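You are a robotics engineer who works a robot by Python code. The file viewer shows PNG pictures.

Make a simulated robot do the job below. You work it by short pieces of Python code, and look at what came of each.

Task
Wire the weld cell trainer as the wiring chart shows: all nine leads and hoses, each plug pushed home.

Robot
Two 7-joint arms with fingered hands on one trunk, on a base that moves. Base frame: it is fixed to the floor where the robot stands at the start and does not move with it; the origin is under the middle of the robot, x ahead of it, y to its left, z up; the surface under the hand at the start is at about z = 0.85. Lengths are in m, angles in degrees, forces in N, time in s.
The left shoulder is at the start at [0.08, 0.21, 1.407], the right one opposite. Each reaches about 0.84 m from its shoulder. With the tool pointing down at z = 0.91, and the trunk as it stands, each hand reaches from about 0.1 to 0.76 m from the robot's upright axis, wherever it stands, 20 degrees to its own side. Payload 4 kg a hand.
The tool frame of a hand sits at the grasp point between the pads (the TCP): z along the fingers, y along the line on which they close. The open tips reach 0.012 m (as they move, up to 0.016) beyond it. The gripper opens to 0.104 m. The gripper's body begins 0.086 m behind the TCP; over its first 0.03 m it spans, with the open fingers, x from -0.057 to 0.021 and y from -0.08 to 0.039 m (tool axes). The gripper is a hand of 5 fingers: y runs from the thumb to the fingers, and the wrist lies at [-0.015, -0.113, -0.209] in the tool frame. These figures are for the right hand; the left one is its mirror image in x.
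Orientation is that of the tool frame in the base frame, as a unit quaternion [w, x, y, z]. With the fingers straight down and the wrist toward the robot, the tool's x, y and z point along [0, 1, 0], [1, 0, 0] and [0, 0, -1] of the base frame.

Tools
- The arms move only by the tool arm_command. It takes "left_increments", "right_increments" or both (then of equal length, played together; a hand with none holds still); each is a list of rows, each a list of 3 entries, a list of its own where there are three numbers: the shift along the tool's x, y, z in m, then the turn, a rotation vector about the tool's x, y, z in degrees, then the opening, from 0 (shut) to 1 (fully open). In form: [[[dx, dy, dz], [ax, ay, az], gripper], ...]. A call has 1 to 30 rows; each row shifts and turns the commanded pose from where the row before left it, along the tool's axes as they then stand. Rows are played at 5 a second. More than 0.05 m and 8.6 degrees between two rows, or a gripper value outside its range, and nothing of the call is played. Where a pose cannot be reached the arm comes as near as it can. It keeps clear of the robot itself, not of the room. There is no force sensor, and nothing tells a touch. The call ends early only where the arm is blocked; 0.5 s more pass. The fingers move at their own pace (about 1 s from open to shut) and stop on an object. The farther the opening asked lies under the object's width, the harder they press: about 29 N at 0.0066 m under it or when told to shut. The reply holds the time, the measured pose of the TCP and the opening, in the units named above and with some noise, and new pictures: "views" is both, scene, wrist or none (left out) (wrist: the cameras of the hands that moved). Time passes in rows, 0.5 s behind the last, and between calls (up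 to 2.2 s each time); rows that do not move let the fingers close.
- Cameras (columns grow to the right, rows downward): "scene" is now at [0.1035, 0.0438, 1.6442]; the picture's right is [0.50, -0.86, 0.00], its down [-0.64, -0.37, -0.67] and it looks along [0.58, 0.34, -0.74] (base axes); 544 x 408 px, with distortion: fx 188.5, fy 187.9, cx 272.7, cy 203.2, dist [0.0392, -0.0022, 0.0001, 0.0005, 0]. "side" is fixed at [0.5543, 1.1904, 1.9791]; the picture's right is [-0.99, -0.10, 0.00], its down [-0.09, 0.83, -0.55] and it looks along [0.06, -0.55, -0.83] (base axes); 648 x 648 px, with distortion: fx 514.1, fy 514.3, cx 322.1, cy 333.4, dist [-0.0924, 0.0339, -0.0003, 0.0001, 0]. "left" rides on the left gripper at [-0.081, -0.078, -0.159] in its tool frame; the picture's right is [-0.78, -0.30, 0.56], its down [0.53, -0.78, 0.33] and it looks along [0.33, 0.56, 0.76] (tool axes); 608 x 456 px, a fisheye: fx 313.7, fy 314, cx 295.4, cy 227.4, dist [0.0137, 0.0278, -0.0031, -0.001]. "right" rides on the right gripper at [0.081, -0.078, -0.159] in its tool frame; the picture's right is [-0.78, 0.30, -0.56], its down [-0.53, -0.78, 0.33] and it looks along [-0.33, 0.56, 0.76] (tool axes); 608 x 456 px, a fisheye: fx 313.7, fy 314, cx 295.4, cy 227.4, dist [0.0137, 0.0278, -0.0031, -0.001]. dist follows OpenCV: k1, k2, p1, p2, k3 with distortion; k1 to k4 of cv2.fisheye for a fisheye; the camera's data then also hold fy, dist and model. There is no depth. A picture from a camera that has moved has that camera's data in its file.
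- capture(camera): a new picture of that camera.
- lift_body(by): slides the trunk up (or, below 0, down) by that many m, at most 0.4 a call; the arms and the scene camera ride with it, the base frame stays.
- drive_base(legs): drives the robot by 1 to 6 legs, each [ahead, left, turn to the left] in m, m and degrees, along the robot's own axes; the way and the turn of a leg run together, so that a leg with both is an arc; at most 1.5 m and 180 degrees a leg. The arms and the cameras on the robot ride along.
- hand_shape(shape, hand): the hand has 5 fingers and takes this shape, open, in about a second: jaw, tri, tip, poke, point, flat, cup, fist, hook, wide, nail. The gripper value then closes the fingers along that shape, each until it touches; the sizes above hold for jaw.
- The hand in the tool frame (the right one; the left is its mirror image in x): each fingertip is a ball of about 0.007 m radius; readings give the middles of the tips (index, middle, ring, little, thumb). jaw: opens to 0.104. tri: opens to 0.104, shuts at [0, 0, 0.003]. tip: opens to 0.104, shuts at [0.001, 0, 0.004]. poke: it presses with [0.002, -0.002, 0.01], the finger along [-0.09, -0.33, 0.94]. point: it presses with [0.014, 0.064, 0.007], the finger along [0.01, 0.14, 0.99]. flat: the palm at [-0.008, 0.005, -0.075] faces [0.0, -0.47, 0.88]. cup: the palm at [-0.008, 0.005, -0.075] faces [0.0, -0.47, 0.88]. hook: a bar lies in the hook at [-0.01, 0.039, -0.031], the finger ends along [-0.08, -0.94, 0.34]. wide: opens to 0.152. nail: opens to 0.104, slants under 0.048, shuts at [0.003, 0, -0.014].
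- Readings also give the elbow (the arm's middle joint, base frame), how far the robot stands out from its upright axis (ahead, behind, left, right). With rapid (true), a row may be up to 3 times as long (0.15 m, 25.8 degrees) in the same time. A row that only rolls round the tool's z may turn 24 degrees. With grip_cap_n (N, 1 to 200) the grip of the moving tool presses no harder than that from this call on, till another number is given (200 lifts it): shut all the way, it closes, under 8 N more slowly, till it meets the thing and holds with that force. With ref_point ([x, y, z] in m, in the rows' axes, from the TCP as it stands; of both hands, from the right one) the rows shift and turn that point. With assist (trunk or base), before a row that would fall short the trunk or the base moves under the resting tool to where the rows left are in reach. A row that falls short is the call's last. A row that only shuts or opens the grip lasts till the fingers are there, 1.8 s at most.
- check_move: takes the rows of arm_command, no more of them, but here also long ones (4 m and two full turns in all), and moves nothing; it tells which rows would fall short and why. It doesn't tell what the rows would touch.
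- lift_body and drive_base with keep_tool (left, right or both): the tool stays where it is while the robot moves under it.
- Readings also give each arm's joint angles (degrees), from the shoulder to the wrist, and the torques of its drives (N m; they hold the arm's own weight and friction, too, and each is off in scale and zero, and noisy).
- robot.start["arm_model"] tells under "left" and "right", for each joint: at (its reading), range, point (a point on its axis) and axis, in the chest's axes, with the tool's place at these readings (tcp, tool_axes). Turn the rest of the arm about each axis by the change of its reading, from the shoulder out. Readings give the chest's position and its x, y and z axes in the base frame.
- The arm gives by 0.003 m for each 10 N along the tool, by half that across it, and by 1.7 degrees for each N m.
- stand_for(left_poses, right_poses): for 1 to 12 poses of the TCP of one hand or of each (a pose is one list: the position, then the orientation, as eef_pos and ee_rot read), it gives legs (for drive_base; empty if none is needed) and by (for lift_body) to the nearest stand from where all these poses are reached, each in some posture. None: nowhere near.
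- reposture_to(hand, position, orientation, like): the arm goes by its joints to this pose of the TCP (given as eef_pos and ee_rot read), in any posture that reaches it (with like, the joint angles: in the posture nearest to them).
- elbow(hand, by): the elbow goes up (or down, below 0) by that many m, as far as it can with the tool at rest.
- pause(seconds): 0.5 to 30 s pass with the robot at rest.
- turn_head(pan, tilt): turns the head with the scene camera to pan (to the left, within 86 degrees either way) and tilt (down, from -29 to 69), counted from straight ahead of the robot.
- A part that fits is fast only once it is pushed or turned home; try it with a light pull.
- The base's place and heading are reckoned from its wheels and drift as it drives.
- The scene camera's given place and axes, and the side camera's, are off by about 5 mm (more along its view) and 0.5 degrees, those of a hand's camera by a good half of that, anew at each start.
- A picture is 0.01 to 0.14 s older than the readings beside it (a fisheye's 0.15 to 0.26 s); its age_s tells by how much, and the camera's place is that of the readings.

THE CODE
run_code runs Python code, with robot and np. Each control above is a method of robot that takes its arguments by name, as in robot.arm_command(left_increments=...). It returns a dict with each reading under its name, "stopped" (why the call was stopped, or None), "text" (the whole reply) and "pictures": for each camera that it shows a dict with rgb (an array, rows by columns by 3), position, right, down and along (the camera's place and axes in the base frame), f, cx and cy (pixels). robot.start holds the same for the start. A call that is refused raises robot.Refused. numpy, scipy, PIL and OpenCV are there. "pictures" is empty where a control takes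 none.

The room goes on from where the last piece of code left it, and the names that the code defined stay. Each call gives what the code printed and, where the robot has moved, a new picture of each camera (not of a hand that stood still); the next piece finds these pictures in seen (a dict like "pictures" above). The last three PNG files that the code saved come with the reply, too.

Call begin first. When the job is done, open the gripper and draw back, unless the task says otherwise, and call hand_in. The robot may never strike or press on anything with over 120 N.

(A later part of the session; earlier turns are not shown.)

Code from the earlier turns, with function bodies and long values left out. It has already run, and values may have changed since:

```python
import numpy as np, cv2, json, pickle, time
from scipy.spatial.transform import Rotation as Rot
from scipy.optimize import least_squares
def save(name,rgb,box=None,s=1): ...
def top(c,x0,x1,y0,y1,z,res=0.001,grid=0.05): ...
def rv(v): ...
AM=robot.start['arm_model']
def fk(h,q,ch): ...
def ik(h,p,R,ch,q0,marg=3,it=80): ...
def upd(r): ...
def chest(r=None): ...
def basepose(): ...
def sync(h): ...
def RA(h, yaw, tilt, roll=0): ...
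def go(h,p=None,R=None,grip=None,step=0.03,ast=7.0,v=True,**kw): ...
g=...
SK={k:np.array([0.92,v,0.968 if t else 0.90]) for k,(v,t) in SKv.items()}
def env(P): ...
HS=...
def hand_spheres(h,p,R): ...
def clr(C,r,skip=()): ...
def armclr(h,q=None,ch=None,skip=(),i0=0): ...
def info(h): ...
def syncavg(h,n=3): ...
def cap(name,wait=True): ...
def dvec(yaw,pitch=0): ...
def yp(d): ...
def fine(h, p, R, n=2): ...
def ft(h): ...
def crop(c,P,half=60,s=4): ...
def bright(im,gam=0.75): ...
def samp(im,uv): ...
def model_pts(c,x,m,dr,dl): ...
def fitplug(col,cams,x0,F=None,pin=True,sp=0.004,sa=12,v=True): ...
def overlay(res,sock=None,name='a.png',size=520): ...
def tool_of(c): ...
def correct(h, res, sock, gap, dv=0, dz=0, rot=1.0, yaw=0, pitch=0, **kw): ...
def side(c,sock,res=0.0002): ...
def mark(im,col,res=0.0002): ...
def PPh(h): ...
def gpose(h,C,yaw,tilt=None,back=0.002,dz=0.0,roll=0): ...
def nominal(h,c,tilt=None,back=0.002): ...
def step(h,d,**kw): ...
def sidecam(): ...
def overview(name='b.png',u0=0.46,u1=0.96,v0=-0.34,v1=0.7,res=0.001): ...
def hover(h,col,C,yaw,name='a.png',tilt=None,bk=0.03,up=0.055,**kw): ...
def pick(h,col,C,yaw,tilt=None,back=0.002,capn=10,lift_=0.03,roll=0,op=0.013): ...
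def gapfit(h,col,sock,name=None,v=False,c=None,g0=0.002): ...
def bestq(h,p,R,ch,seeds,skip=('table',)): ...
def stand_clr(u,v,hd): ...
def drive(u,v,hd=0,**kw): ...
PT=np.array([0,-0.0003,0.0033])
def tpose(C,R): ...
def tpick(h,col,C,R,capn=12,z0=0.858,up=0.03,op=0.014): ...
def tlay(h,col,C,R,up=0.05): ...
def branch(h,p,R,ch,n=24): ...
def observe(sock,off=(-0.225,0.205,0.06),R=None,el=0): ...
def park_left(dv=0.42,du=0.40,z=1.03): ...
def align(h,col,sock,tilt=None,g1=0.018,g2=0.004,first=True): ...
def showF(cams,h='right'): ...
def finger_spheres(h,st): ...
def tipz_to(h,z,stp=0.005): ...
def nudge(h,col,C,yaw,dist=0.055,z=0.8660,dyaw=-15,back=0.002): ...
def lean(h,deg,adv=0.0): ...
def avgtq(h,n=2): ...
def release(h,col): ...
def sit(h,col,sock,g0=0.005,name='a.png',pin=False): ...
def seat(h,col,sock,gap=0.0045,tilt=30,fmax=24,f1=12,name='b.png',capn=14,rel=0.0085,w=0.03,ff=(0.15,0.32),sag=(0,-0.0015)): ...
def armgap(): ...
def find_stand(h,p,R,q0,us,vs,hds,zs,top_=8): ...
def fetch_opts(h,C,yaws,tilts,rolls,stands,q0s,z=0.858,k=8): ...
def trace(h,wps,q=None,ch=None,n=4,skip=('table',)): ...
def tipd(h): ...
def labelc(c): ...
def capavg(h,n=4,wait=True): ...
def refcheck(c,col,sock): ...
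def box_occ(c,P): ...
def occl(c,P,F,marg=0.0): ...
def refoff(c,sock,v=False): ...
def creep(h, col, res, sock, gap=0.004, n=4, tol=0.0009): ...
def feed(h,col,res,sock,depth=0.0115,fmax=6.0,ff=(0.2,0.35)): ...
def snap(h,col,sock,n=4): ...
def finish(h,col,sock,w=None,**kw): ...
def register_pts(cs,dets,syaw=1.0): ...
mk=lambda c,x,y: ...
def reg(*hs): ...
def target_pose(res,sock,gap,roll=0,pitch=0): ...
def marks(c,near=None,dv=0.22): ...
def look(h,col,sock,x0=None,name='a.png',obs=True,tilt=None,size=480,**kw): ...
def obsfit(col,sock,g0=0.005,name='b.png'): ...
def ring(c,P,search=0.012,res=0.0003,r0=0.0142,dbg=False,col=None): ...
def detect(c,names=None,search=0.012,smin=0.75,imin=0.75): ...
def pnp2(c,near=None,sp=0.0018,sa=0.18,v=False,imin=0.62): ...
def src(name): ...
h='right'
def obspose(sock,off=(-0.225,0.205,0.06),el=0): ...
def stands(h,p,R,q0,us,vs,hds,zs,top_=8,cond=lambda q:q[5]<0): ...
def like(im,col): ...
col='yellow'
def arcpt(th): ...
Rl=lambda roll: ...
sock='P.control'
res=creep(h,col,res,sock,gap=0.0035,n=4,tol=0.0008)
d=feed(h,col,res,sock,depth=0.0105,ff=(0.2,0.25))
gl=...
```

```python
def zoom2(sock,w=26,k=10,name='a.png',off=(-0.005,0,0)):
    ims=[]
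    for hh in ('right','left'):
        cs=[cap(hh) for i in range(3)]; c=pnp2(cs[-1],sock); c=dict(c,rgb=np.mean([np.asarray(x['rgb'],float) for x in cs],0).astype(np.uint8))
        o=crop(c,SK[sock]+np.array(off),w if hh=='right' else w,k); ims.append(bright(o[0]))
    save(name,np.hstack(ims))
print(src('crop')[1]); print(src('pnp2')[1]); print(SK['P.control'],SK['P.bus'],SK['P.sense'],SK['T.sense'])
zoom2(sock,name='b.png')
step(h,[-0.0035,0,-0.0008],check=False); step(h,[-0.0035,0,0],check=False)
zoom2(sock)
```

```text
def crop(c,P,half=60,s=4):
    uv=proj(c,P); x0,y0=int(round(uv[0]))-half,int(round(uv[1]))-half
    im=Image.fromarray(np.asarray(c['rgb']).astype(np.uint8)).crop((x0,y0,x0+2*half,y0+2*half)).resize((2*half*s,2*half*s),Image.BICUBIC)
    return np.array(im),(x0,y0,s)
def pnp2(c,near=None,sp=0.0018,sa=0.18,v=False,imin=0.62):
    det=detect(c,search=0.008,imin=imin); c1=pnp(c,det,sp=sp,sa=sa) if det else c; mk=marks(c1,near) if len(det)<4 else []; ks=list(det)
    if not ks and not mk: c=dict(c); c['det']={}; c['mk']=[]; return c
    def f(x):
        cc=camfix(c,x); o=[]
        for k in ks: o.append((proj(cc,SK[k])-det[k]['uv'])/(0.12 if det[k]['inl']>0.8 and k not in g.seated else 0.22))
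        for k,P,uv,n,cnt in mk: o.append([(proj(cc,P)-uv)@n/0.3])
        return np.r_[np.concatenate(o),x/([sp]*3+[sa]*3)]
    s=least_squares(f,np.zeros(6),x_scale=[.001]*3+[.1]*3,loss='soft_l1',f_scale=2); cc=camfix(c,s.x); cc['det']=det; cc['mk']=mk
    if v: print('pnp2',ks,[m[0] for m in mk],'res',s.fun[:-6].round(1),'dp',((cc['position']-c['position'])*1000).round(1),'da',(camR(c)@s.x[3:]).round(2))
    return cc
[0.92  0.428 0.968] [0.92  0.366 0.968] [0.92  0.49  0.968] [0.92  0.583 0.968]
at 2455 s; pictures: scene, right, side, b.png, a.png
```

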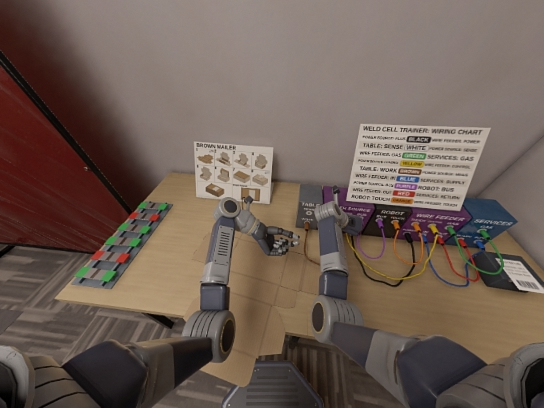

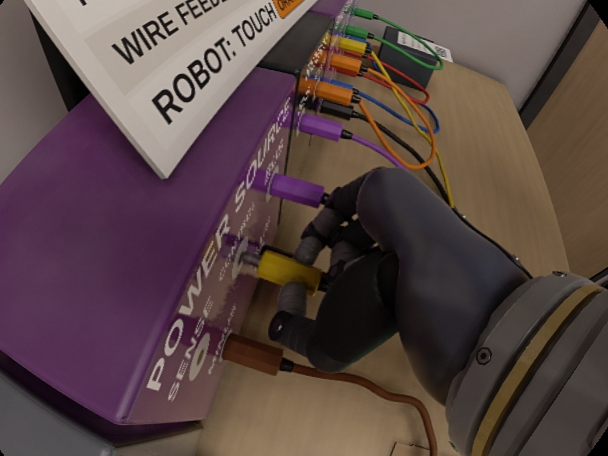

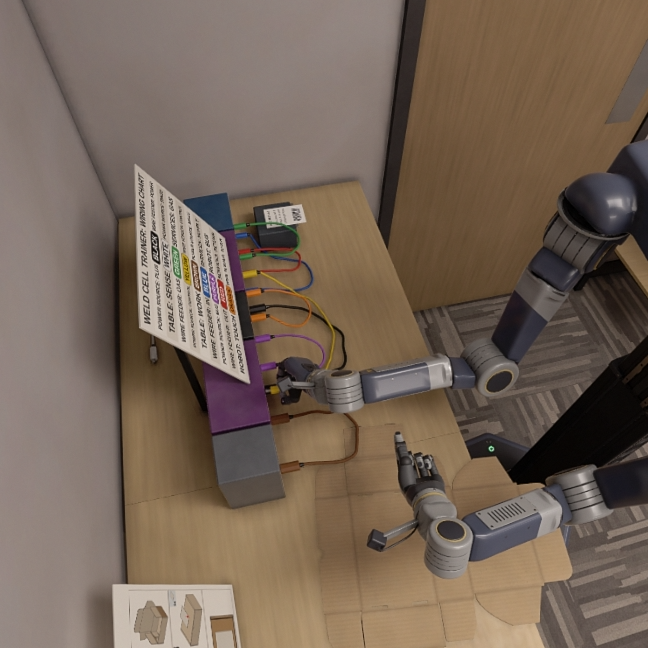

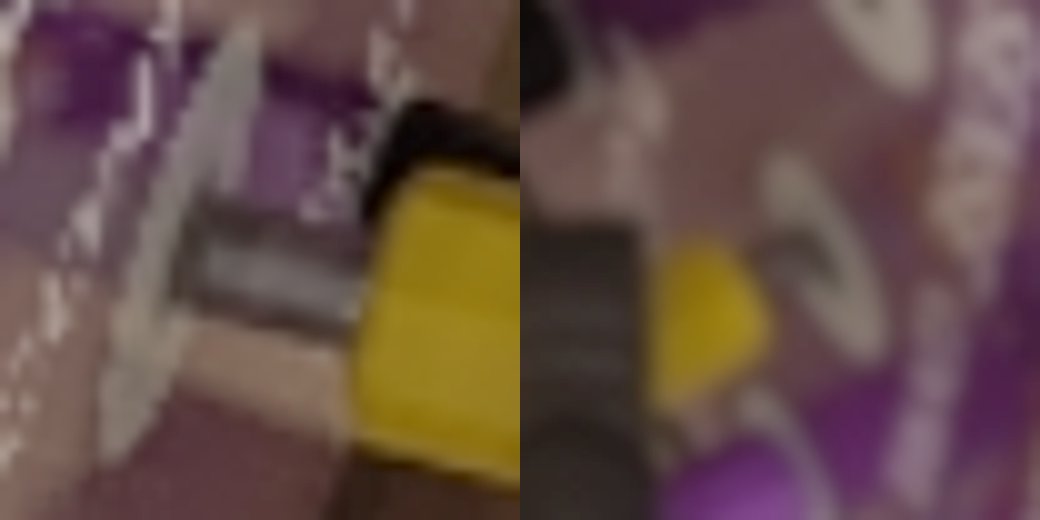

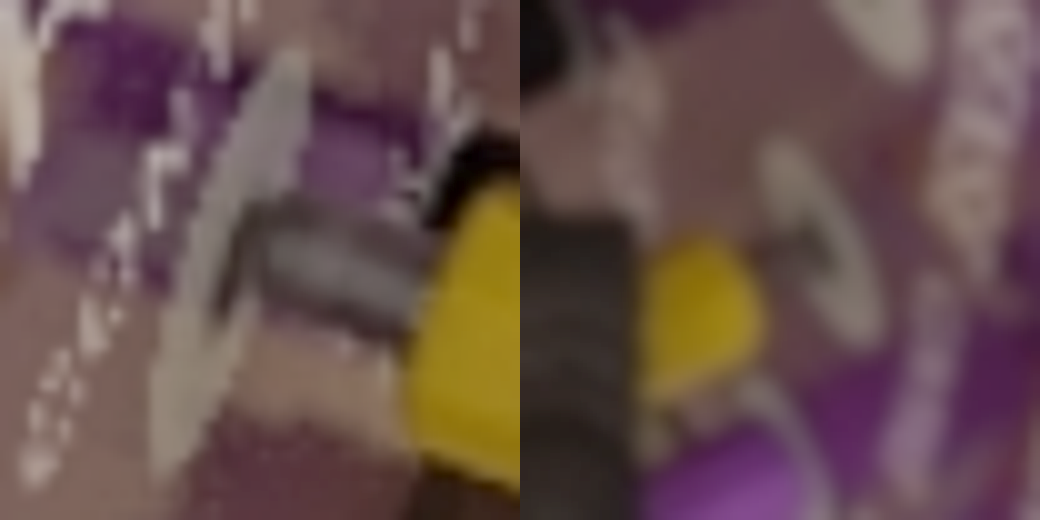

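```python
step(h,[-0.003,0.001,0.0005],check=False)
E=[]
for k in range(3):
    res=look(h,col,sock,name='b.png' if k==2 else None,sp=0.003,sa=4,v=False,size=560); E.append(res['tip']-SK[sock])
print((np.mean(E,0)*1000).round(1),ft(h)); zoom2(sock)
```

```text
tip-socket mm [-3.   0.6  1.1] yp [1.5 4.8] in hand [3.5 0.1 3.6] [ 0.913 -0.053  0.405] tips 0.0257 rings/marks [(3, 4), (2, 1)] off [ 0.6 -1.1 -0.9]
  tip-socket mm [-2.9  0.9  2. ] yp [2.3 6.1] in hand [3.5 0.1 3.7] [ 0.921 -0.067  0.384] tips 0.0257 rings/marks [(3, 4), (2, 1)] off [ 0.7 -1.  -0.7]
  tip-socket mm [-2.8  0.9  1.9] yp [2.4 6.3] in hand [3.5 0.2 3.8] [ 0.922 -0.069  0.38 ] tips 0.0257 rings/marks [(3, 4), (2, 0)] off [ 0.7 -1.1 -0.8]
[-2.9  0.8  1.7] (0.0105, [0.0027, 0.012, -0.0126], [0.0035, -0.0136, -0.0141])
at 2461 s; pictures: scene, side, b.png, a.png
```

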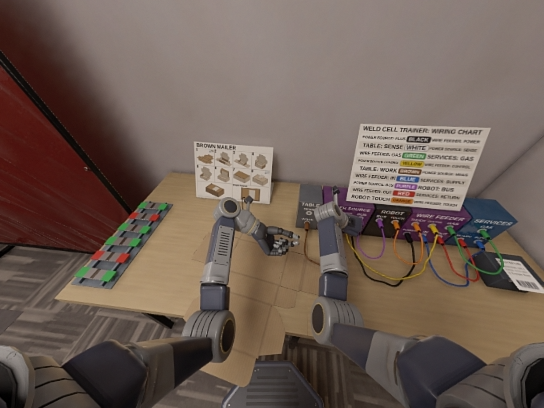

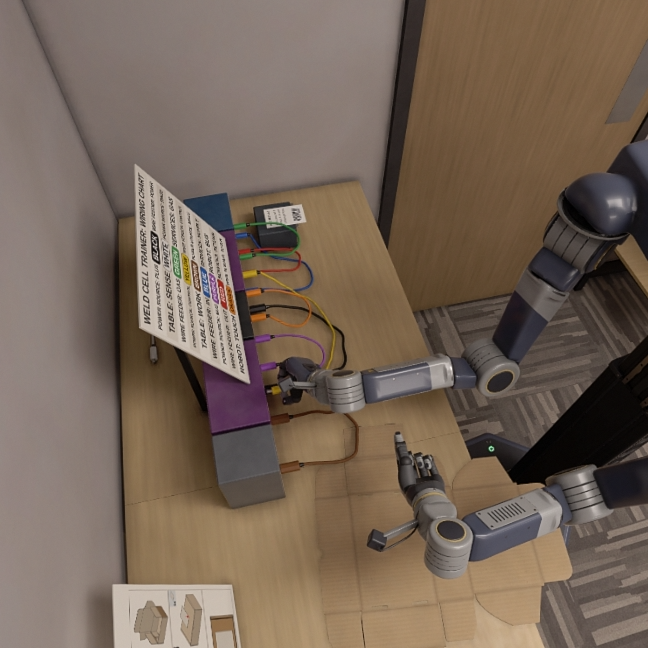

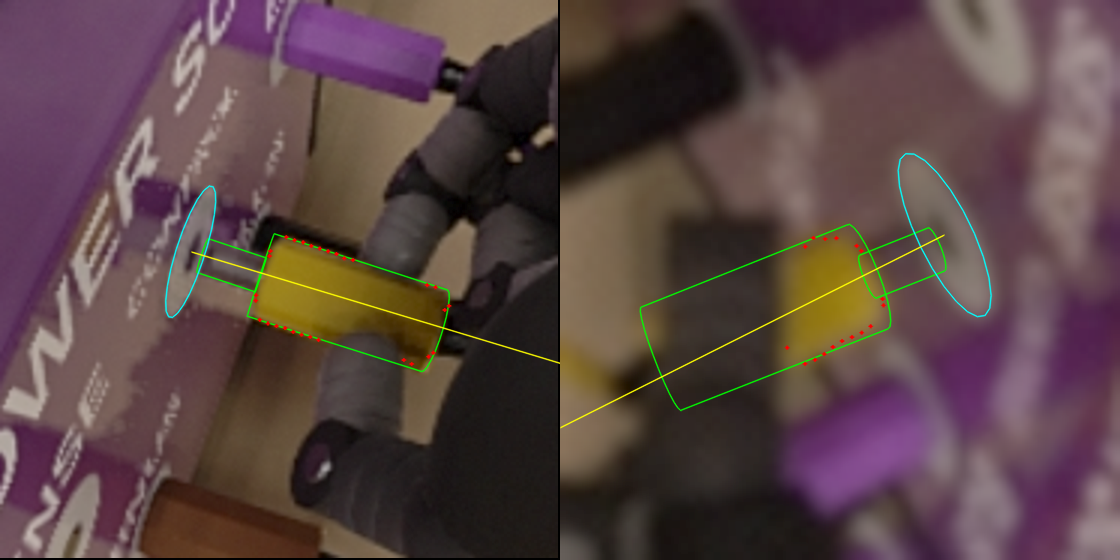

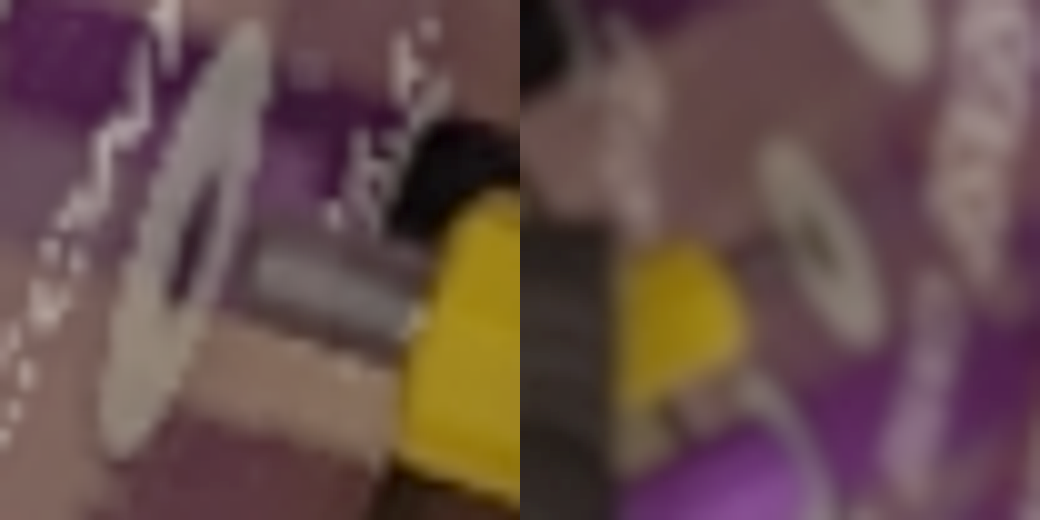

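```python
res['tip']=SK[sock]+[-0.003,0.0007,0.0002]
d=feed(h,col,res,sock,depth=0.0105,ff=(0.2,0.25)); gl,r=obsfit(col,sock,g0=0.007)
if 0.002<gl<0.007 and d>0.005: gl=snap(h,col,sock,3)
print(gl,armclr(h,skip=('table',)),armgap()); zoom2(sock)
```

```text
feed [(-1.6, 0.1, 0.2, -0.4), (-0.2, 0.6, 0.5, -0.4), (1.0, -0.5, -0.0, 0.4), (2.8, 1.1, -0.6, 0.8), (4.1, -1.1, -0.8, 1.8), (6.1, -0.7, -0.6, 1.2), (6.4, -1.0, -0.1, 2.7), (6.6, -0.5, -0.5, 4.4), (8.8, -1.3, 0.4, 4.6), (8.9, 0.0, 0.0, 6.6)] 0.0261
  obs front [-5.1 -0.4  1.1] pitch 2.1
  obs front [-0.9  0.1  0.9] pitch -0.1
  +F [-3.   1.   0.3] 0.0261
0.0008661977384971653 (0.017, 'boxes', 3) (0.043, (np.int64(33), np.int64(27)))
at 2473 s; pictures: scene, right, side, b.png, a.png
```

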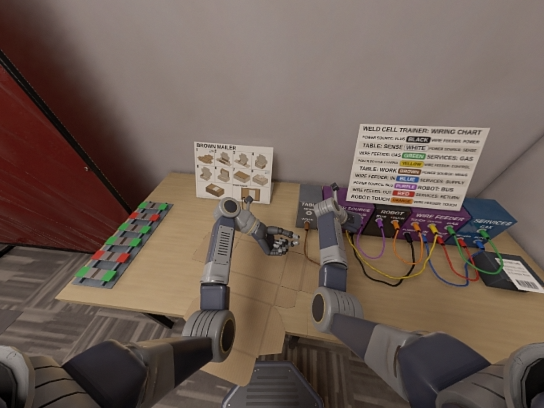

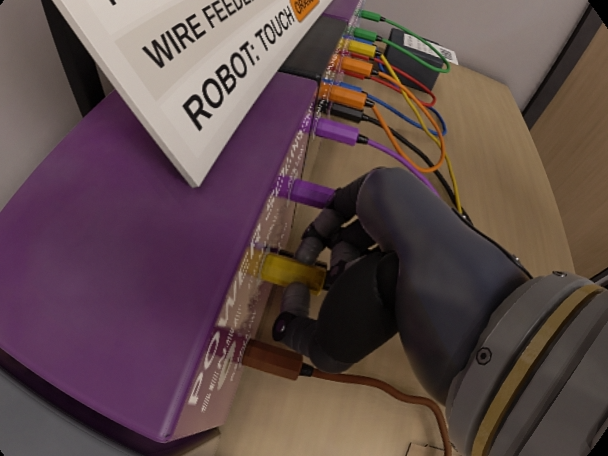

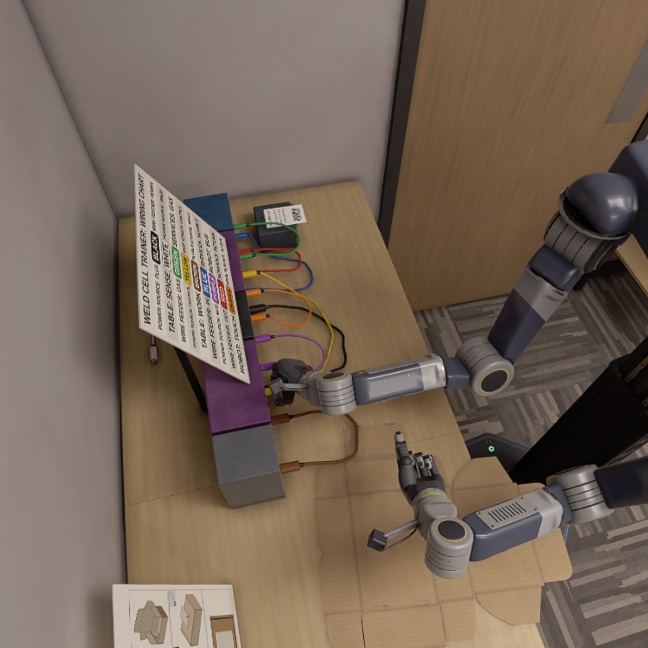

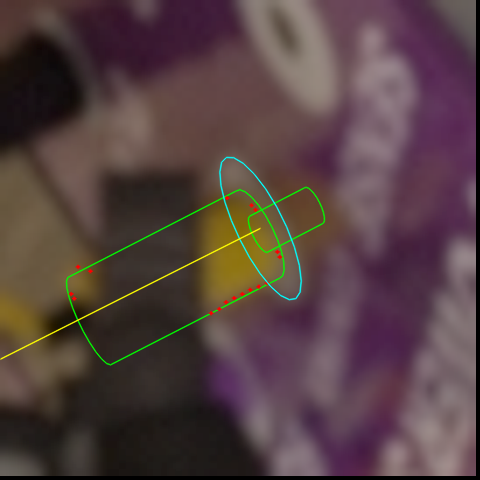

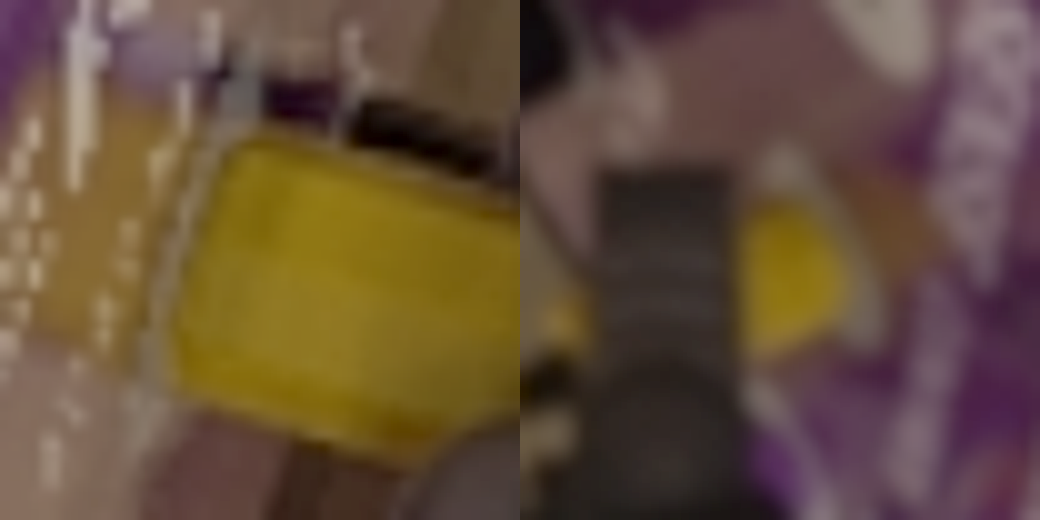

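```python
gp=finish(h,col,sock); print(gp,g.seated); info(h); print(armgap())
```

```text
fit C [0.9014 0.4282 0.9679] yaw 1.8 pitch 3.6 sd [0.1 0.1 0.1] [0.5 0.7] n [(46, 0), (46, 0)] dr,dl [-0.1 -0.6 -0.8 -1.1] rms 0.31
  front [-0.7  0.7  1.1] tail [-36.6  -0.4  -1.2]
push dp [ 0.1 -0.7  0.1] cmd [2.  0.1 0.1] F [ 1.6 -0.1  1.6] gap 0.7
push dp [ 0.4 -0.8 -0.2] cmd [4.  0.1 0.3] F [4.1 1.  2.4] gap 0.7
push dp [ 0.3 -0.5 -0.4] cmd [6.  0.2 0.4] F [6.1 1.  4. ] gap 0.7
push dp [ 1.6 -0.7 -3. ] cmd [8.  0.2 0.5] F [9.3 1.8 4.5] gap -0.4
push dp [ 1.7 -1.1 -2.9] cmd [10.   0.3  0.6] F [10.6  1.9  8.7] gap -0.5
end dp [ 1.2 -2.2 -3.9] cmd [12.   0.3  0.6] F [13.5  2.6  8.4] gap -0.2 w 0.0025 0.0035
gap pushed -0.3 after 0.5
0.5 {'S.supply': 'blue', 'W.in': 'blue', 'S.return': 'red', 'W.out': 'red', 'P.plus': 'black', 'W.power': 'black', 'T.work': 'brown', 'P.minus': 'brown', 'W.gas': 'green', 'S.gas': 'green', 'W.touch': 'orange', 'R.touch': 'orange', 'R.bus': 'purple', 'P.bus': 'purple', 'W.control': 'yellow', 'P.control': 'yellow'}
right p [0.8611 0.4284 1.0069] err [ 0.5 -0.4  0.1] [-0. -0.  0.] w 0.0275 q [-24.  33.  32.  76. -55. -78. 100.] elb [0.46 0.54 1.09] clr (0.115, 'boxes', 12)
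(0.065, (np.int64(33), np.int64(14)))
at 2498 s; pictures: scene, right, side, a.png, b.png
```

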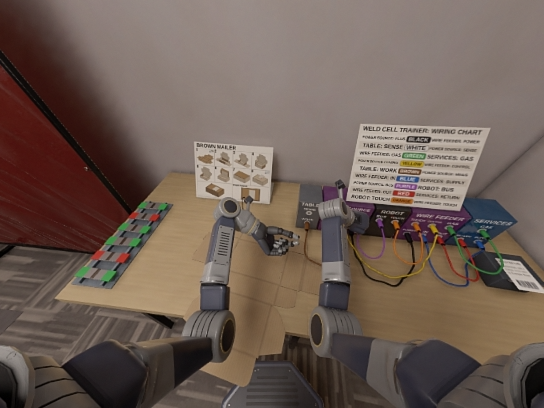

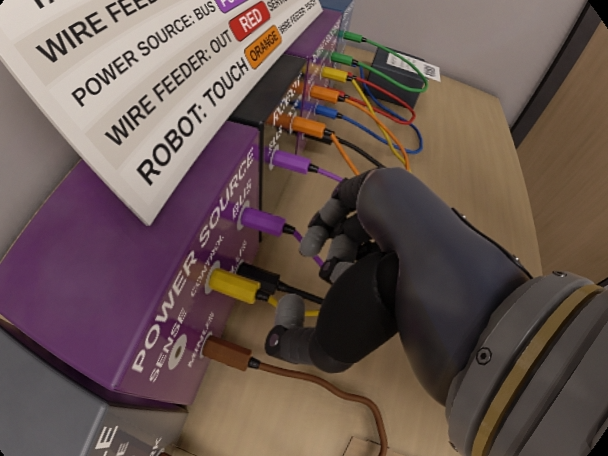

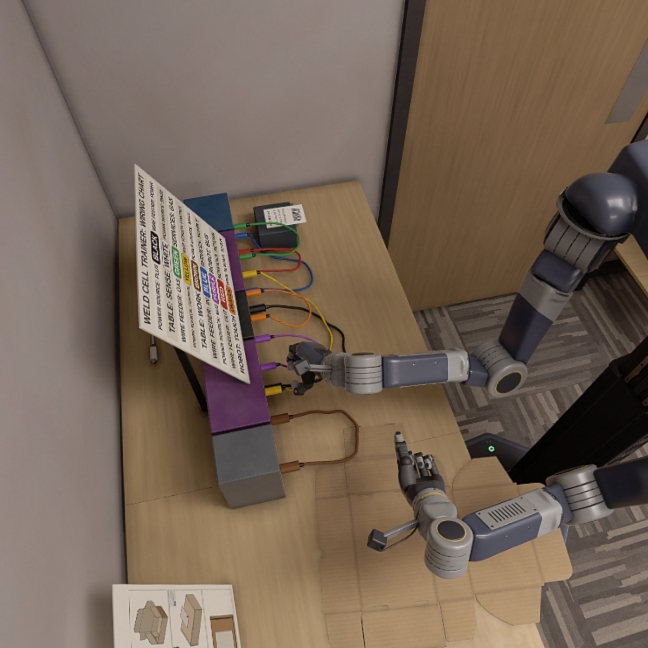

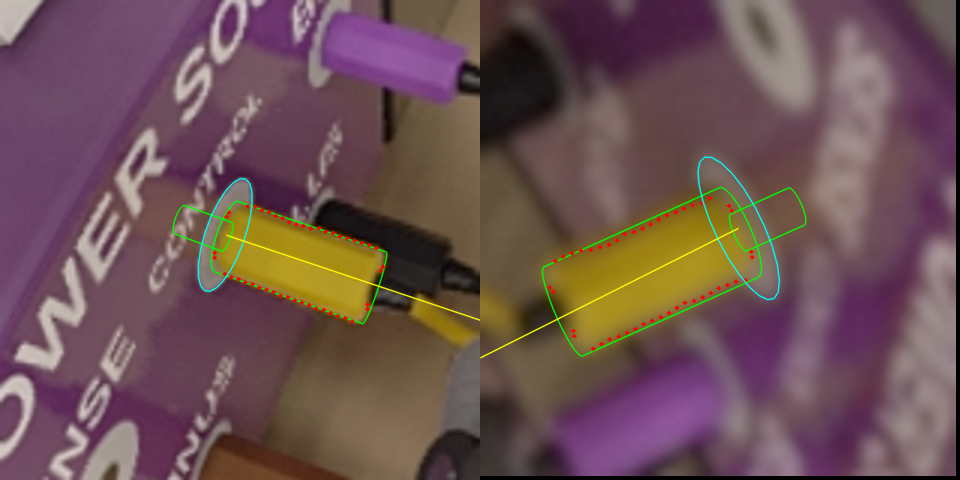

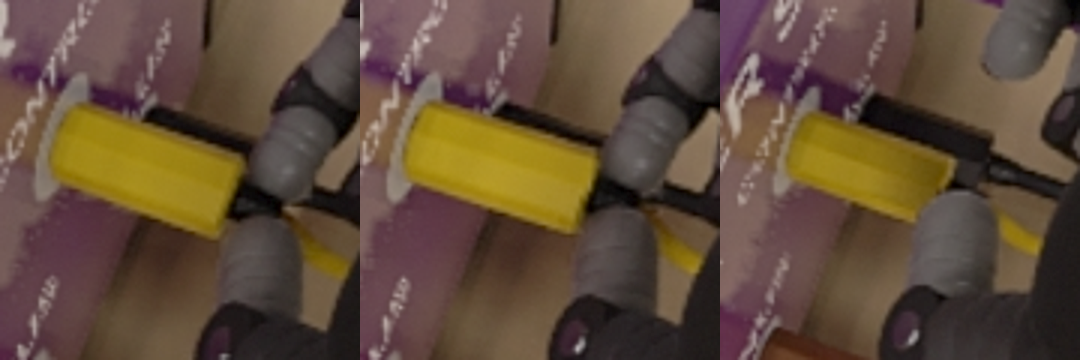

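```python
step(h,[-0.05,0,0.05]); park_left(dv=0.30,du=0.36,z=1.12)
for n in 'env arm_spheres sols labelc'.split():
    s=src(n); print('#',s[0] if s else None); print(s[1] if s else n)
print(HS); print(PT, PPh('right'))
```

```text
way: clearance (0.141, 'card', 23) to other arm 0.135 lowest 1.079
left p [0.5423 1.0004 1.121 ] err [-0.9 -0.2  1. ] [ 0.   0.1 -0.3] w 0.0087 q [  19.   14.   15.  136.   14. -115.   -1.] elb [0.33 0.89 1.05] clr (0.137, 'card', 23)
# lib7.py
       'boxes':sd_box(P,[0.92,-0.153,0.85],[1.037,0.63,1.036]),'chart':sd_slab(P,[0.948,1.038],[1.091,1.295],0.018,0.438),
       'sign':np.minimum(sd_slab(P,[1.056,0.857],[1.213,1.115],0.78,1.3),sd_box(P,[1.056,0.78,0.85],[1.25,1.3,0.858])),
       'prn':sd_box(P,[g.prn[0]-0.086,g.prn[1]-0.058,0.85],[g.prn[0]+0.053,g.prn[1]+0.058,0.926])}
    for k,(lo,hi) in getattr(g,'obst',{}).items(): o[k]=sd_box(P,lo,hi)
    return o
# lib7.py
# lib3.py
# None
labelc
(h, C, yaws, tilts, rolls, stands, q0s, z=0.858, k=8)
[((0.004, 0.03, -0.025), 0.012), ((0.004, 0.035, -0.05), 0.014), ((0.003, 0.02, -0.075), 0.02), ((0, -0.035, -0.025), 0.014), ((0, -0.03, -0.055), 0.022), ((0, -0.03, -0.085), 0.025), ((-0.012, 0.02, -0.04), 0.013), ((-0.03, 0.018, -0.045), 0.013), ((-0.045, 0.012, -0.052), 0.013), ((-0.02, 0.015, -0.075), 0.02), ((-0.04, 0.01, -0.08), 0.018), ((-0.018, -0.02, -0.105), 0.036), ((-0.015, -0.05, -0.128), 0.042), ((-0.015, -0.08, -0.165), 0.048), ((-0.015, -0.113, -0.209), 0.068), ((0.085, -0.085, -0.168), 0.03), ((0.05, -0.08, -0.165), 0.015)]
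[ 0.     -0.0003  0.0033] [ 0.003  -0.001  -0.0138]
at 2503 s; pictures: scene, right, left, side
```

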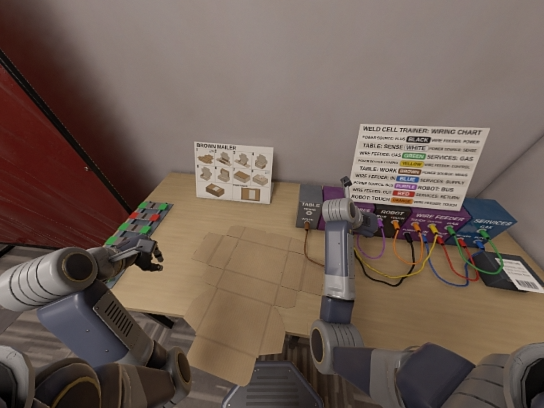

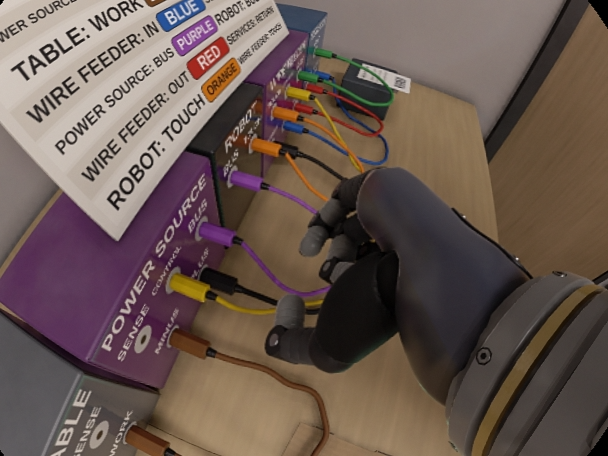

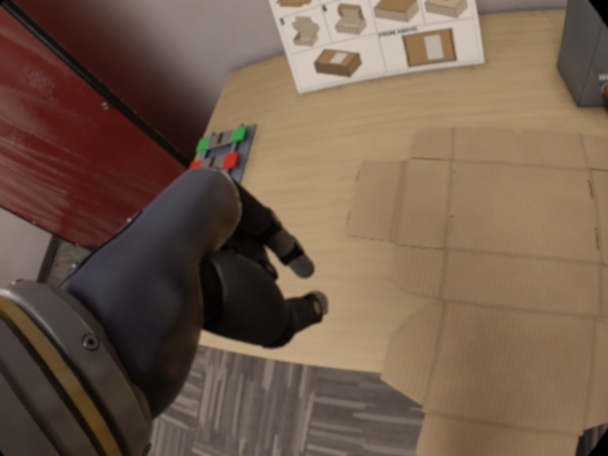

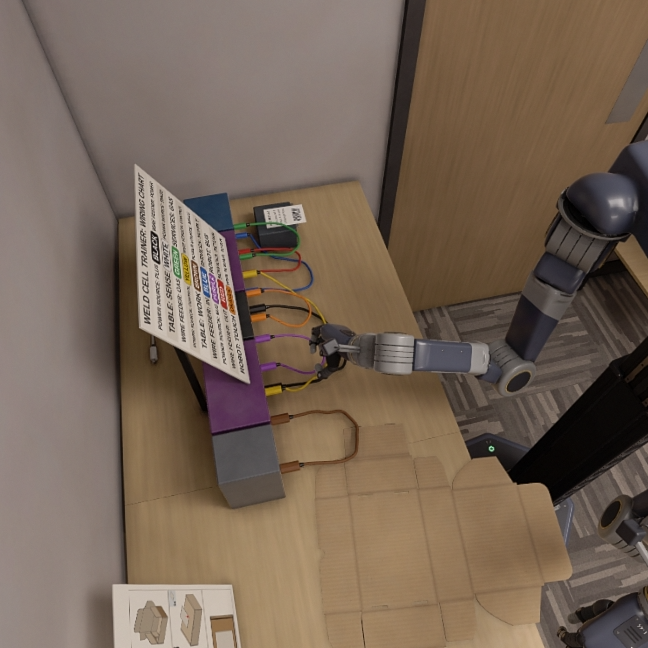

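```python
import time
g.obst=getattr(g,'obst',{}); print(g.obst,g.prn)
g.obst['loops']=([0.74,-0.125,0.85],[0.92,0.45,0.982])
Cw=np.array([1.179,-0.178,0.858]); c0,C0=chest(); b=basepose(); t=time.time()
H=[]
for yaw in (80,90,100):
  for tilt in (-20,-10,0,10,20):
    for roll in (0,8,15,22):
        p,R=tpose(Cw,RA(h,yaw,tilt,roll)); C_,r_=hand_spheres(h,p,R); a=clr(C_,r_,('table',)); tb=clr(C_,r_,[k for k in env(C_) if k!='table'])
        H.append((a[0],yaw,tilt,roll,a[1:],tb))
H.sort(key=lambda x:-x[0])
for x in H[:14]: print(x)
for u,v,hd in [(0.42,0.05,45),(0.44,0.05,45),(0.44,0.1,30),(0.46,0.05,20),(0.44,0.1,45),(0.44,0.15,45),(0.42,0.1,60)]: print(u,v,hd,stand_clr(u,v,hd))
```

```text
{'post': ([1.04, 0.345, 0.85], [1.08, 0.39, 1.25]), 'post2': ([1.04, 0.06, 0.85], [1.08, 0.11, 1.25])} [ 0.801  -0.1435]
(0.036, 80, 10, 15, ('bwall', 1), (0.015, 'table', 0))
(0.036, 100, 0, 15, ('bwall', 1), (0.014, 'table', 0))
(0.034, 80, 0, 15, ('bwall', 1), (0.014, 'table', 0))
(0.034, 90, -10, 15, ('bwall', 1), (0.013, 'table', 0))
(0.034, 90, 0, 15, ('bwall', 1), (0.014, 'table', 0))
(0.034, 100, -10, 15, ('boxes', 14), (0.013, 'table', 0))
(0.033, 80, -10, 15, ('bwall', 1), (0.013, 'table', 0))
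(0.033, 100, -20, 22, ('bwall', 10), (0.007, 'table', 0))
(0.032, 80, -20, 15, ('bwall', 1), (0.012, 'table', 0))
(0.032, 90, 10, 8, ('rwall', 14), (0.019, 'table', 0))
(0.032, 90, 10, 15, ('rwall', 14), (0.015, 'table', 0))
(0.031, 80, 10, 22, ('bwall', 2), (0.01, 'table', 0))
(0.031, 90, -20, 15, ('boxes', 14), (0.012, 'table', 0))
(0.031, 100, -10, 22, ('bwall', 9), (0.009, 'table', 0))
0.42 0.05 45 (0.04, 'table')
0.44 0.05 45 (0.02, 'table')
0.44 0.1 30 (0.046, 'table')
0.46 0.05 20 (0.043, 'table')
0.44 0.1 45 (0.02, 'table')
0.44 0.15 45 (0.02, 'table')
0.42 0.1 60 (0.016, 'table')
at 2503 s; pictures: none, as the robot has not moved
```

```python
out=[]; rg=np.array(AM[h]['range']); t=time.time()
for (u,v,hd) in [(0.42,0.03,45),(0.42,0.10,45),(0.44,0.03,30),(0.44,0.10,30),(0.46,0.03,18),(0.46,0.10,18)]:
  sc=stand_clr(u,v,hd)
  for z in (1.26,1.33,1.40):
    ch=(np.array([u,v,z]),rv([0,0,hd-b[2]])@C0)
    for (yaw,tilt,roll) in [(90,0,13),(80,5,13),(100,0,13)]:
        p,R=tpose(Cw,RA(h,yaw,tilt,roll)); bst=None
        for q0 in ([30,50,30,50,0,-70,0],[60,60,-40,50,50,-70,0],[0,60,70,50,-50,-70,0],[70,40,-70,50,80,-50,-20]):
            q,e=ik(h,p,R,ch,q0,marg=8)
            if e>1e-3: continue
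            a=armclr(h,q,ch,('table',),14); m=round(float(np.minimum(q-rg[:,0],rg[:,1]-q).min()))
            a2=armclr(h,q,ch,(),17)
            if bst is None or a2[0]>bst[0][0]: bst=(a2,m,q.round(0).tolist(),a)
        if bst: out.append((bst[0][0],u,v,hd,z,yaw,tilt,bst,sc))
out.sort(key=lambda x:-x[0])
for o in out[:24]: print(o[1:])
print(time.time()-t)
```

```text
(0.44, 0.03, 30, 1.4, 80, 5, ((0.044, 'boxes', 28), 9, [46.0, 56.0, -70.0, 11.0, 66.0, -36.0, 7.0], (0.034, 'boxes', 14)), (0.043, 'leg'))
(0.42, 0.03, 45, 1.33, 100, 0, ((0.043, 'boxes', 28), 29, [77.0, 59.0, -72.0, 31.0, 64.0, -49.0, -14.0], (0.043, 'boxes', 28)), (0.037, 'leg'))
(0.46, 0.1, 18, 1.33, 100, 0, ((0.043, 'boxes', 28), 16, [41.0, 63.0, -71.0, 18.0, 72.0, -47.0, -19.0], (0.043, 'boxes', 28)), (0.046, 'table'))
(0.42, 0.03, 45, 1.4, 90, 0, ((0.042, 'boxes', 28), 8, [65.0, 57.0, -67.0, 10.0, 68.0, -37.0, -14.0], (0.036, 'boxes', 14)), (0.037, 'leg'))
(0.44, 0.1, 30, 1.33, 100, 0, ((0.042, 'boxes', 28), 19, [58.0, 62.0, -70.0, 21.0, 71.0, -48.0, -22.0], (0.042, 'boxes', 28)), (0.046, 'table'))
(0.42, 0.03, 45, 1.4, 80, 5, ((0.041, 'boxes', 28), 10, [67.0, 56.0, -67.0, 12.0, 66.0, -37.0, -1.0], (0.034, 'boxes', 14)), (0.037, 'leg'))
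(0.42, 0.1, 45, 1.33, 100, 0, ((0.039, 'boxes', 28), 15, [76.0, 62.0, -66.0, 17.0, 73.0, -49.0, -32.0], (0.039, 'boxes', 28)), (0.04, 'table'))
(0.44, 0.03, 30, 1.33, 100, 0, ((0.039, 'boxes', 28), 29, [52.0, 54.0, -48.0, 31.0, 43.0, -53.0, -11.0], (0.039, 'boxes', 28)), (0.043, 'leg'))
(0.44, 0.1, 30, 1.26, 100, 0, ((0.038, 'boxes', 28), 34, [66.0, 66.0, -73.0, 36.0, 67.0, -57.0, -12.0], (0.038, 'boxes', 28)), (0.046, 'table'))
(0.46, 0.1, 18, 1.33, 90, 0, ((0.038, 'boxes', 28), 20, [42.0, 62.0, -74.0, 22.0, 65.0, -46.0, -2.0], (0.036, 'boxes', 14)), (0.046, 'table'))
(0.46, 0.1, 18, 1.33, 80, 5, ((0.038, 'boxes', 28), 22, [44.0, 61.0, -73.0, 24.0, 64.0, -46.0, 10.0], (0.034, 'boxes', 14)), (0.046, 'table'))
(0.42, 0.03, 45, 1.33, 90, 0, ((0.037, 'boxes', 28), 29, [78.0, 59.0, -73.0, 34.0, 58.0, -49.0, 2.0], (0.037, 'boxes', 14)), (0.037, 'leg'))
(0.42, 0.03, 45, 1.33, 80, 5, ((0.036, 'boxes', 28), 28, [79.0, 58.0, -72.0, 35.0, 56.0, -49.0, 13.0], (0.034, 'boxes', 14)), (0.037, 'leg'))
(0.44, 0.1, 30, 1.33, 90, 0, ((0.036, 'boxes', 28), 23, [60.0, 61.0, -73.0, 25.0, 64.0, -47.0, -5.0], (0.036, 'boxes', 28)), (0.046, 'table'))
(0.44, 0.1, 30, 1.33, 80, 5, ((0.036, 'boxes', 28), 25, [61.0, 60.0, -72.0, 27.0, 63.0, -47.0, 6.0], (0.034, 'boxes', 14)), (0.046, 'table'))
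(0.46, 0.03, 18, 1.33, 90, 0, ((0.035, 'rwall', 23), 26, [35.0, 56.0, -51.0, 28.0, 38.0, -52.0, 7.0], (0.035, 'rwall', 23)), (0.038, 'leg'))
(0.46, 0.03, 18, 1.33, 100, 0, ((0.035, 'rwall', 23), 24, [35.0, 57.0, -50.0, 26.0, 45.0, -51.0, -8.0], (0.035, 'rwall', 23)), (0.038, 'leg'))
(0.42, 0.1, 45, 1.33, 90, 0, ((0.033, 'boxes', 28), 20, [78.0, 61.0, -68.0, 22.0, 66.0, -48.0, -15.0], (0.033, 'boxes', 28)), (0.04, 'table'))
(0.46, 0.1, 18, 1.26, 100, 0, ((0.033, 'rwall', 23), 32, [49.0, 67.0, -74.0, 34.0, 68.0, -56.0, -9.0], (0.033, 'rwall', 23)), (0.046, 'table'))
(0.42, 0.1, 45, 1.33, 80, 5, ((0.032, 'boxes', 28), 21, [79.0, 61.0, -67.0, 23.0, 65.0, -47.0, -3.0], (0.032, 'boxes', 28)), (0.04, 'table'))
(0.44, 0.03, 30, 1.33, 90, 0, ((0.032, 'boxes', 28), 32, [53.0, 53.0, -49.0, 34.0, 36.0, -54.0, 3.0], (0.032, 'boxes', 28)), (0.043, 'leg'))
(0.44, 0.03, 30, 1.33, 80, 5, ((0.032, 'boxes', 28), 33, [54.0, 52.0, -47.0, 35.0, 35.0, -54.0, 14.0], (0.032, 'boxes', 28)), (0.043, 'leg'))
(0.44, 0.1, 30, 1.26, 80, 5, ((0.032, 'boxes', 28), 39, [68.0, 64.0, -73.0, 41.0, 60.0, -57.0, 14.0], (0.032, 'boxes', 28)), (0.046, 'table'))
(0.44, 0.1, 30, 1.26, 90, 0, ((0.031, 'boxes', 28), 38, [66.0, 66.0, -74.0, 40.0, 61.0, -57.0, 2.0], (0.031, 'boxes', 28)), (0.046, 'table'))
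3.2718052864074707
at 2503 s; pictures: none, as the robot has not moved
```

```python
col='white'
go(h,np.array([0.70,0.42,1.09]),RA(h,60,12)); upd(robot.hand_shape(shape='tip',hand='right')); sync(h); go(h,grip=0.30,v=False)
drive(0.22,0.08,basepose()[2]); info(h)
drive(0.22,0.08,35,keep_tool='right')
go(h,np.array([0.76,-0.04,1.06]),RA(h,65,14)); reg(); print(g.t,stand_clr(0.42,0.07,basepose()[2]))
```

```text
right p [0.6996 0.4195 1.0905] err [-0.4 -0.5  0.5] [ 0.3 -0.3 -0.1] w 0.0276 q [-16.  16.  34. 125. -10. -98.  16.] elb [0.39 0.49 1.06] clr (0.164, 'table', 23)
base [0.2207 0.0613 8.9727] (0.05, 'leg') []
right p [ 0.6976 -0.1596  1.0905] err [0. 0. 0.] [0. 0. 0.] w 0.0324 q [-16.  16.  34. 125. -10. -98.  16.] elb [ 0.39 -0.09  1.06] clr (0.103, 'rwall', 14)
base [ 0.2221  0.0814 35.5727] (0.099, 'wall') []
right p [ 0.7593 -0.0398  1.0608] err [-0.7  0.2  0.8] [-0.3  0.  -0.1] w 0.0324 q [ -4.   6.  44. 126.  -6. -91.  22.] elb [ 0.41 -0.02  1.05] clr (0.15, 'table', 23)
register n [5] shift mm [ 5.1 -8.1 -0.5] yaw -1.22 rms 0.1
register n [6] shift mm [ 0.5 -0.  -0.3] yaw -0.07 rms 0.07
base [ 0.2241  0.089  34.1831]
[ 0.04   -0.0158  0.0001] (0.059, 'table')
at 2520 s; pictures: scene, right, left, side
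```

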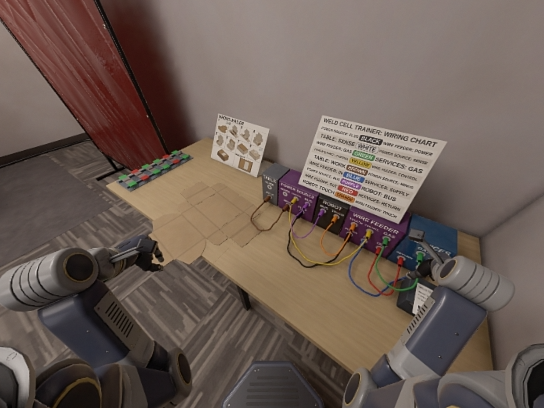

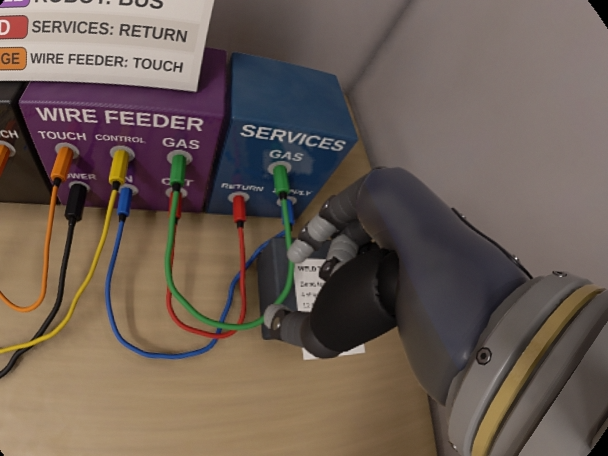

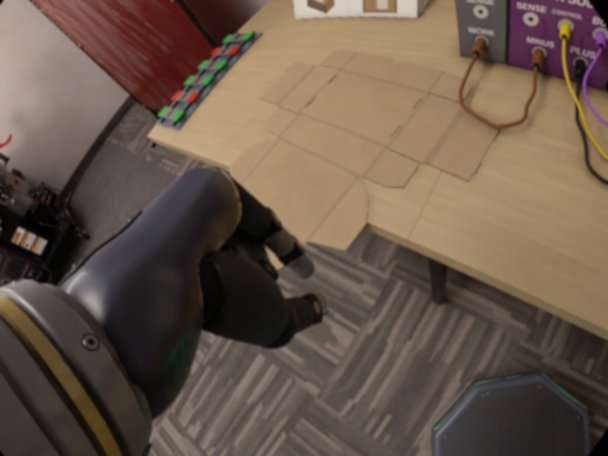

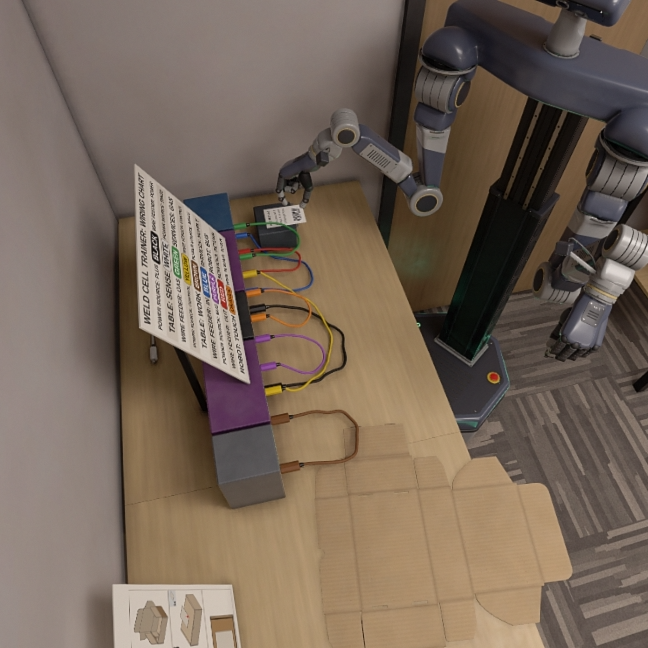

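```python
go(h,np.array([0.79,-0.15,1.13]),RA(h,90,0,0)); print(armclr(h))
drive(0.425,0.08,basepose()[2]); print(armclr(h),armclr('left')); info(h)
c=cap('left'); print(len(detect(c,search=0.02))); c=cap(h); print(len(detect(c,search=0.02)))
```

```text
right p [ 0.7915 -0.1489  1.1298] err [ 1.5  1.1 -0.2] [-0.  -0.4  0.1] w 0.0324 q [  28.   38.   39.  114.   -3. -112.  -35.] elb [ 0.58 -0.01  1.1 ] clr (0.093, 'rwall', 14)
(0.093, 'rwall', 14)
base [ 0.4234  0.0772 34.5831] (0.054, 'table') []
(0.06, 'loops', 23) (0.156, 'table', 23)
right p [ 0.9925 -0.1588  1.1293] err [0. 0. 0.] [0. 0. 0.] w 0.0324 q [  28.   38.   39.  113.   -4. -112.  -35.] elb [ 0.78 -0.02  1.1 ] clr (0.06, 'loops', 23)
5
0
at 2525 s; pictures: scene, right, left, side
```

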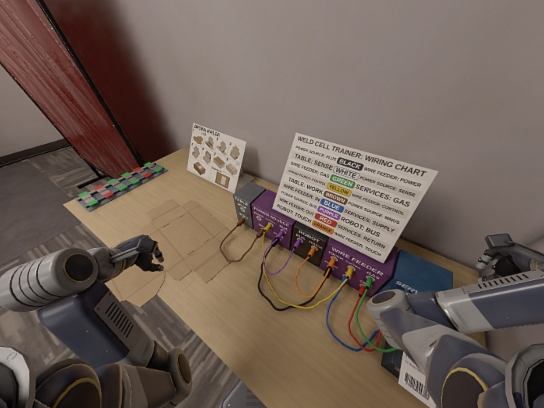

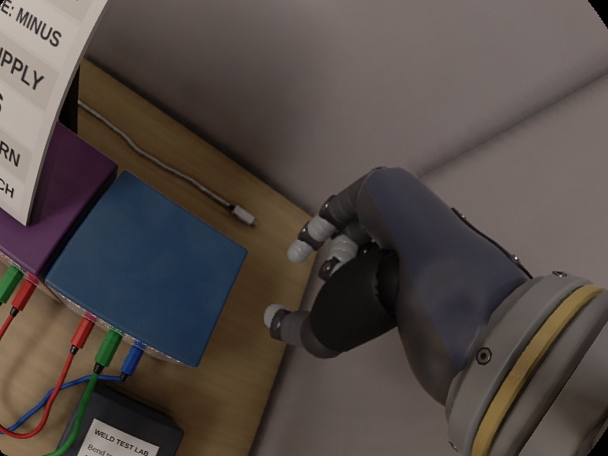

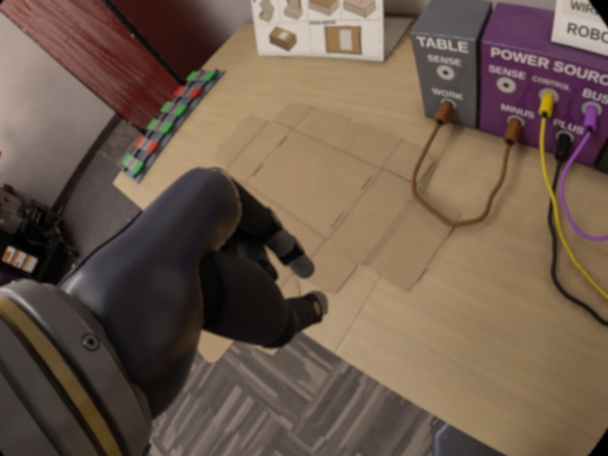

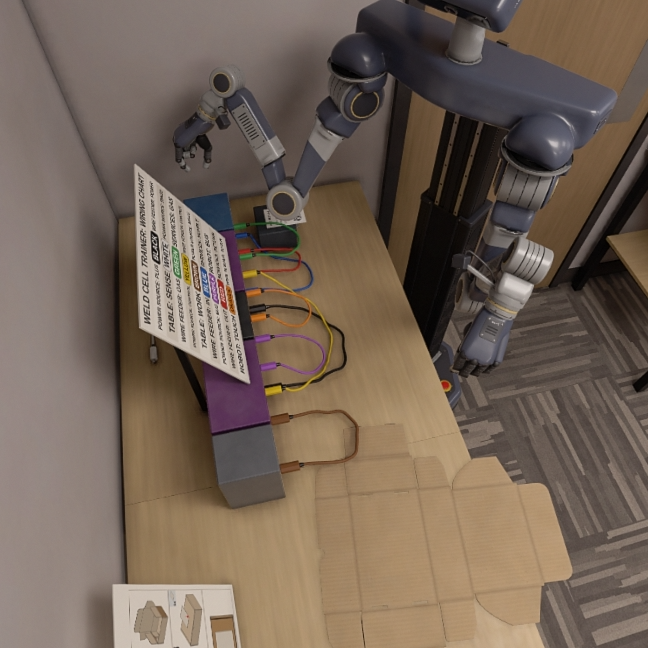

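```python
reg('left'); print(g.t)
c=cap(h); save('a.png',bright(top(c,0.95,1.30,-0.36,0.15,0.858,res=0.0005)))
def family(h,p,R,ch,q3s=range(-90,91,15)):
    out=[]
    for q3 in q3s:
        q=np.array([45-0.4*q3,52,q3,40,-0.8*q3,-55,0.]); ok=False
        def f(x):
            qq=np.r_[x[:2],q3,x[2:]]; pp,RR,_,_=fk(h,qq,ch); return np.r_[p-pp,0.25*Rot.from_matrix(R@RR.T).as_rotvec()]*1000
        s=least_squares(f,np.r_[q[:2],q[3:]]); qq=np.r_[s.x[:2],q3,s.x[2:]]
        print(q3,qq.round(0),'err',round(np.abs(s.fun).max(),1),'elb',fk(h,qq,ch)[2][3].round(2),armclr(h,qq,ch,(),17)); out.append(qq)
    return out
Rw=RA(h,95,0,14); ch=chest(); print(ch[0]); fam=family(h,*tpose(Cw,Rw),ch)
```

```text
register n [5] shift mm [-1.7 -0.2 -0.1] yaw 0.07 rms 0.03
register n [5] shift mm [ 0.1  0.  -0.1] yaw 0.0 rms 0.03
base [ 0.4217  0.0763 34.6582]
[ 0.0407 -0.014   0.0003]
[0.4231 0.0785 1.349 ]
-90 [ 57.  64. -90.  11.  93. -43. -20.] err 0.0 elb [ 0.85 -0.17  1.22] (0.046, 'boxes', 28)
-75 [ 56.  63. -75.  11.  78. -44. -20.] err 0.0 elb [ 0.85 -0.17  1.21] (0.044, 'boxes', 28)
-60 [ 56.  62. -60.  11.  64. -45. -21.] err 0.0 elb [ 0.84 -0.16  1.2 ] (0.041, 'boxes', 28)
-45 [ 55.  60. -45.  11.  50. -47. -22.] err 0.0 elb [ 0.84 -0.15  1.19] (0.04, 'boxes', 28)
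-30 [ 54.  60. -30.  11.  37. -48. -23.] err 0.0 elb [ 0.84 -0.14  1.18] (0.038, 'boxes', 28)
-15 [ 52.  59. -15.  11.  24. -48. -25.] err 0.0 elb [ 0.84 -0.13  1.18] (0.037, 'boxes', 28)
0 [ 51.  59.   0.  11.  11. -49. -26.] err 0.0 elb [ 0.84 -0.12  1.18] (0.036, 'boxes', 27)
15 [ 49.  59.  15.  11.  -2. -49. -28.] err 0.0 elb [ 0.85 -0.11  1.18] (0.036, 'boxes', 27)
30 [ 47.  60.  30.  11. -16. -49. -30.] err 0.0 elb [ 0.85 -0.1   1.18] (0.036, 'boxes', 28)
45 [ 46.  61.  45.  11. -29. -48. -32.] err 0.0 elb [ 0.86 -0.09  1.19] (0.037, 'boxes', 28)
60 [ 45.  62.  60.  11. -42. -47. -33.] err 0.0 elb [ 0.87 -0.08  1.2 ] (0.038, 'boxes', 28)
75 [ 45.  63.  75.  11. -56. -46. -34.] err 0.0 elb [ 0.87 -0.08  1.21] (0.04, 'boxes', 28)
90 [ 44.  64.  90.  11. -70. -45. -35.] err 0.0 elb [ 0.88 -0.08  1.22] (0.042, 'boxes', 28)
at 2526 s; pictures: scene, side, a.png
```

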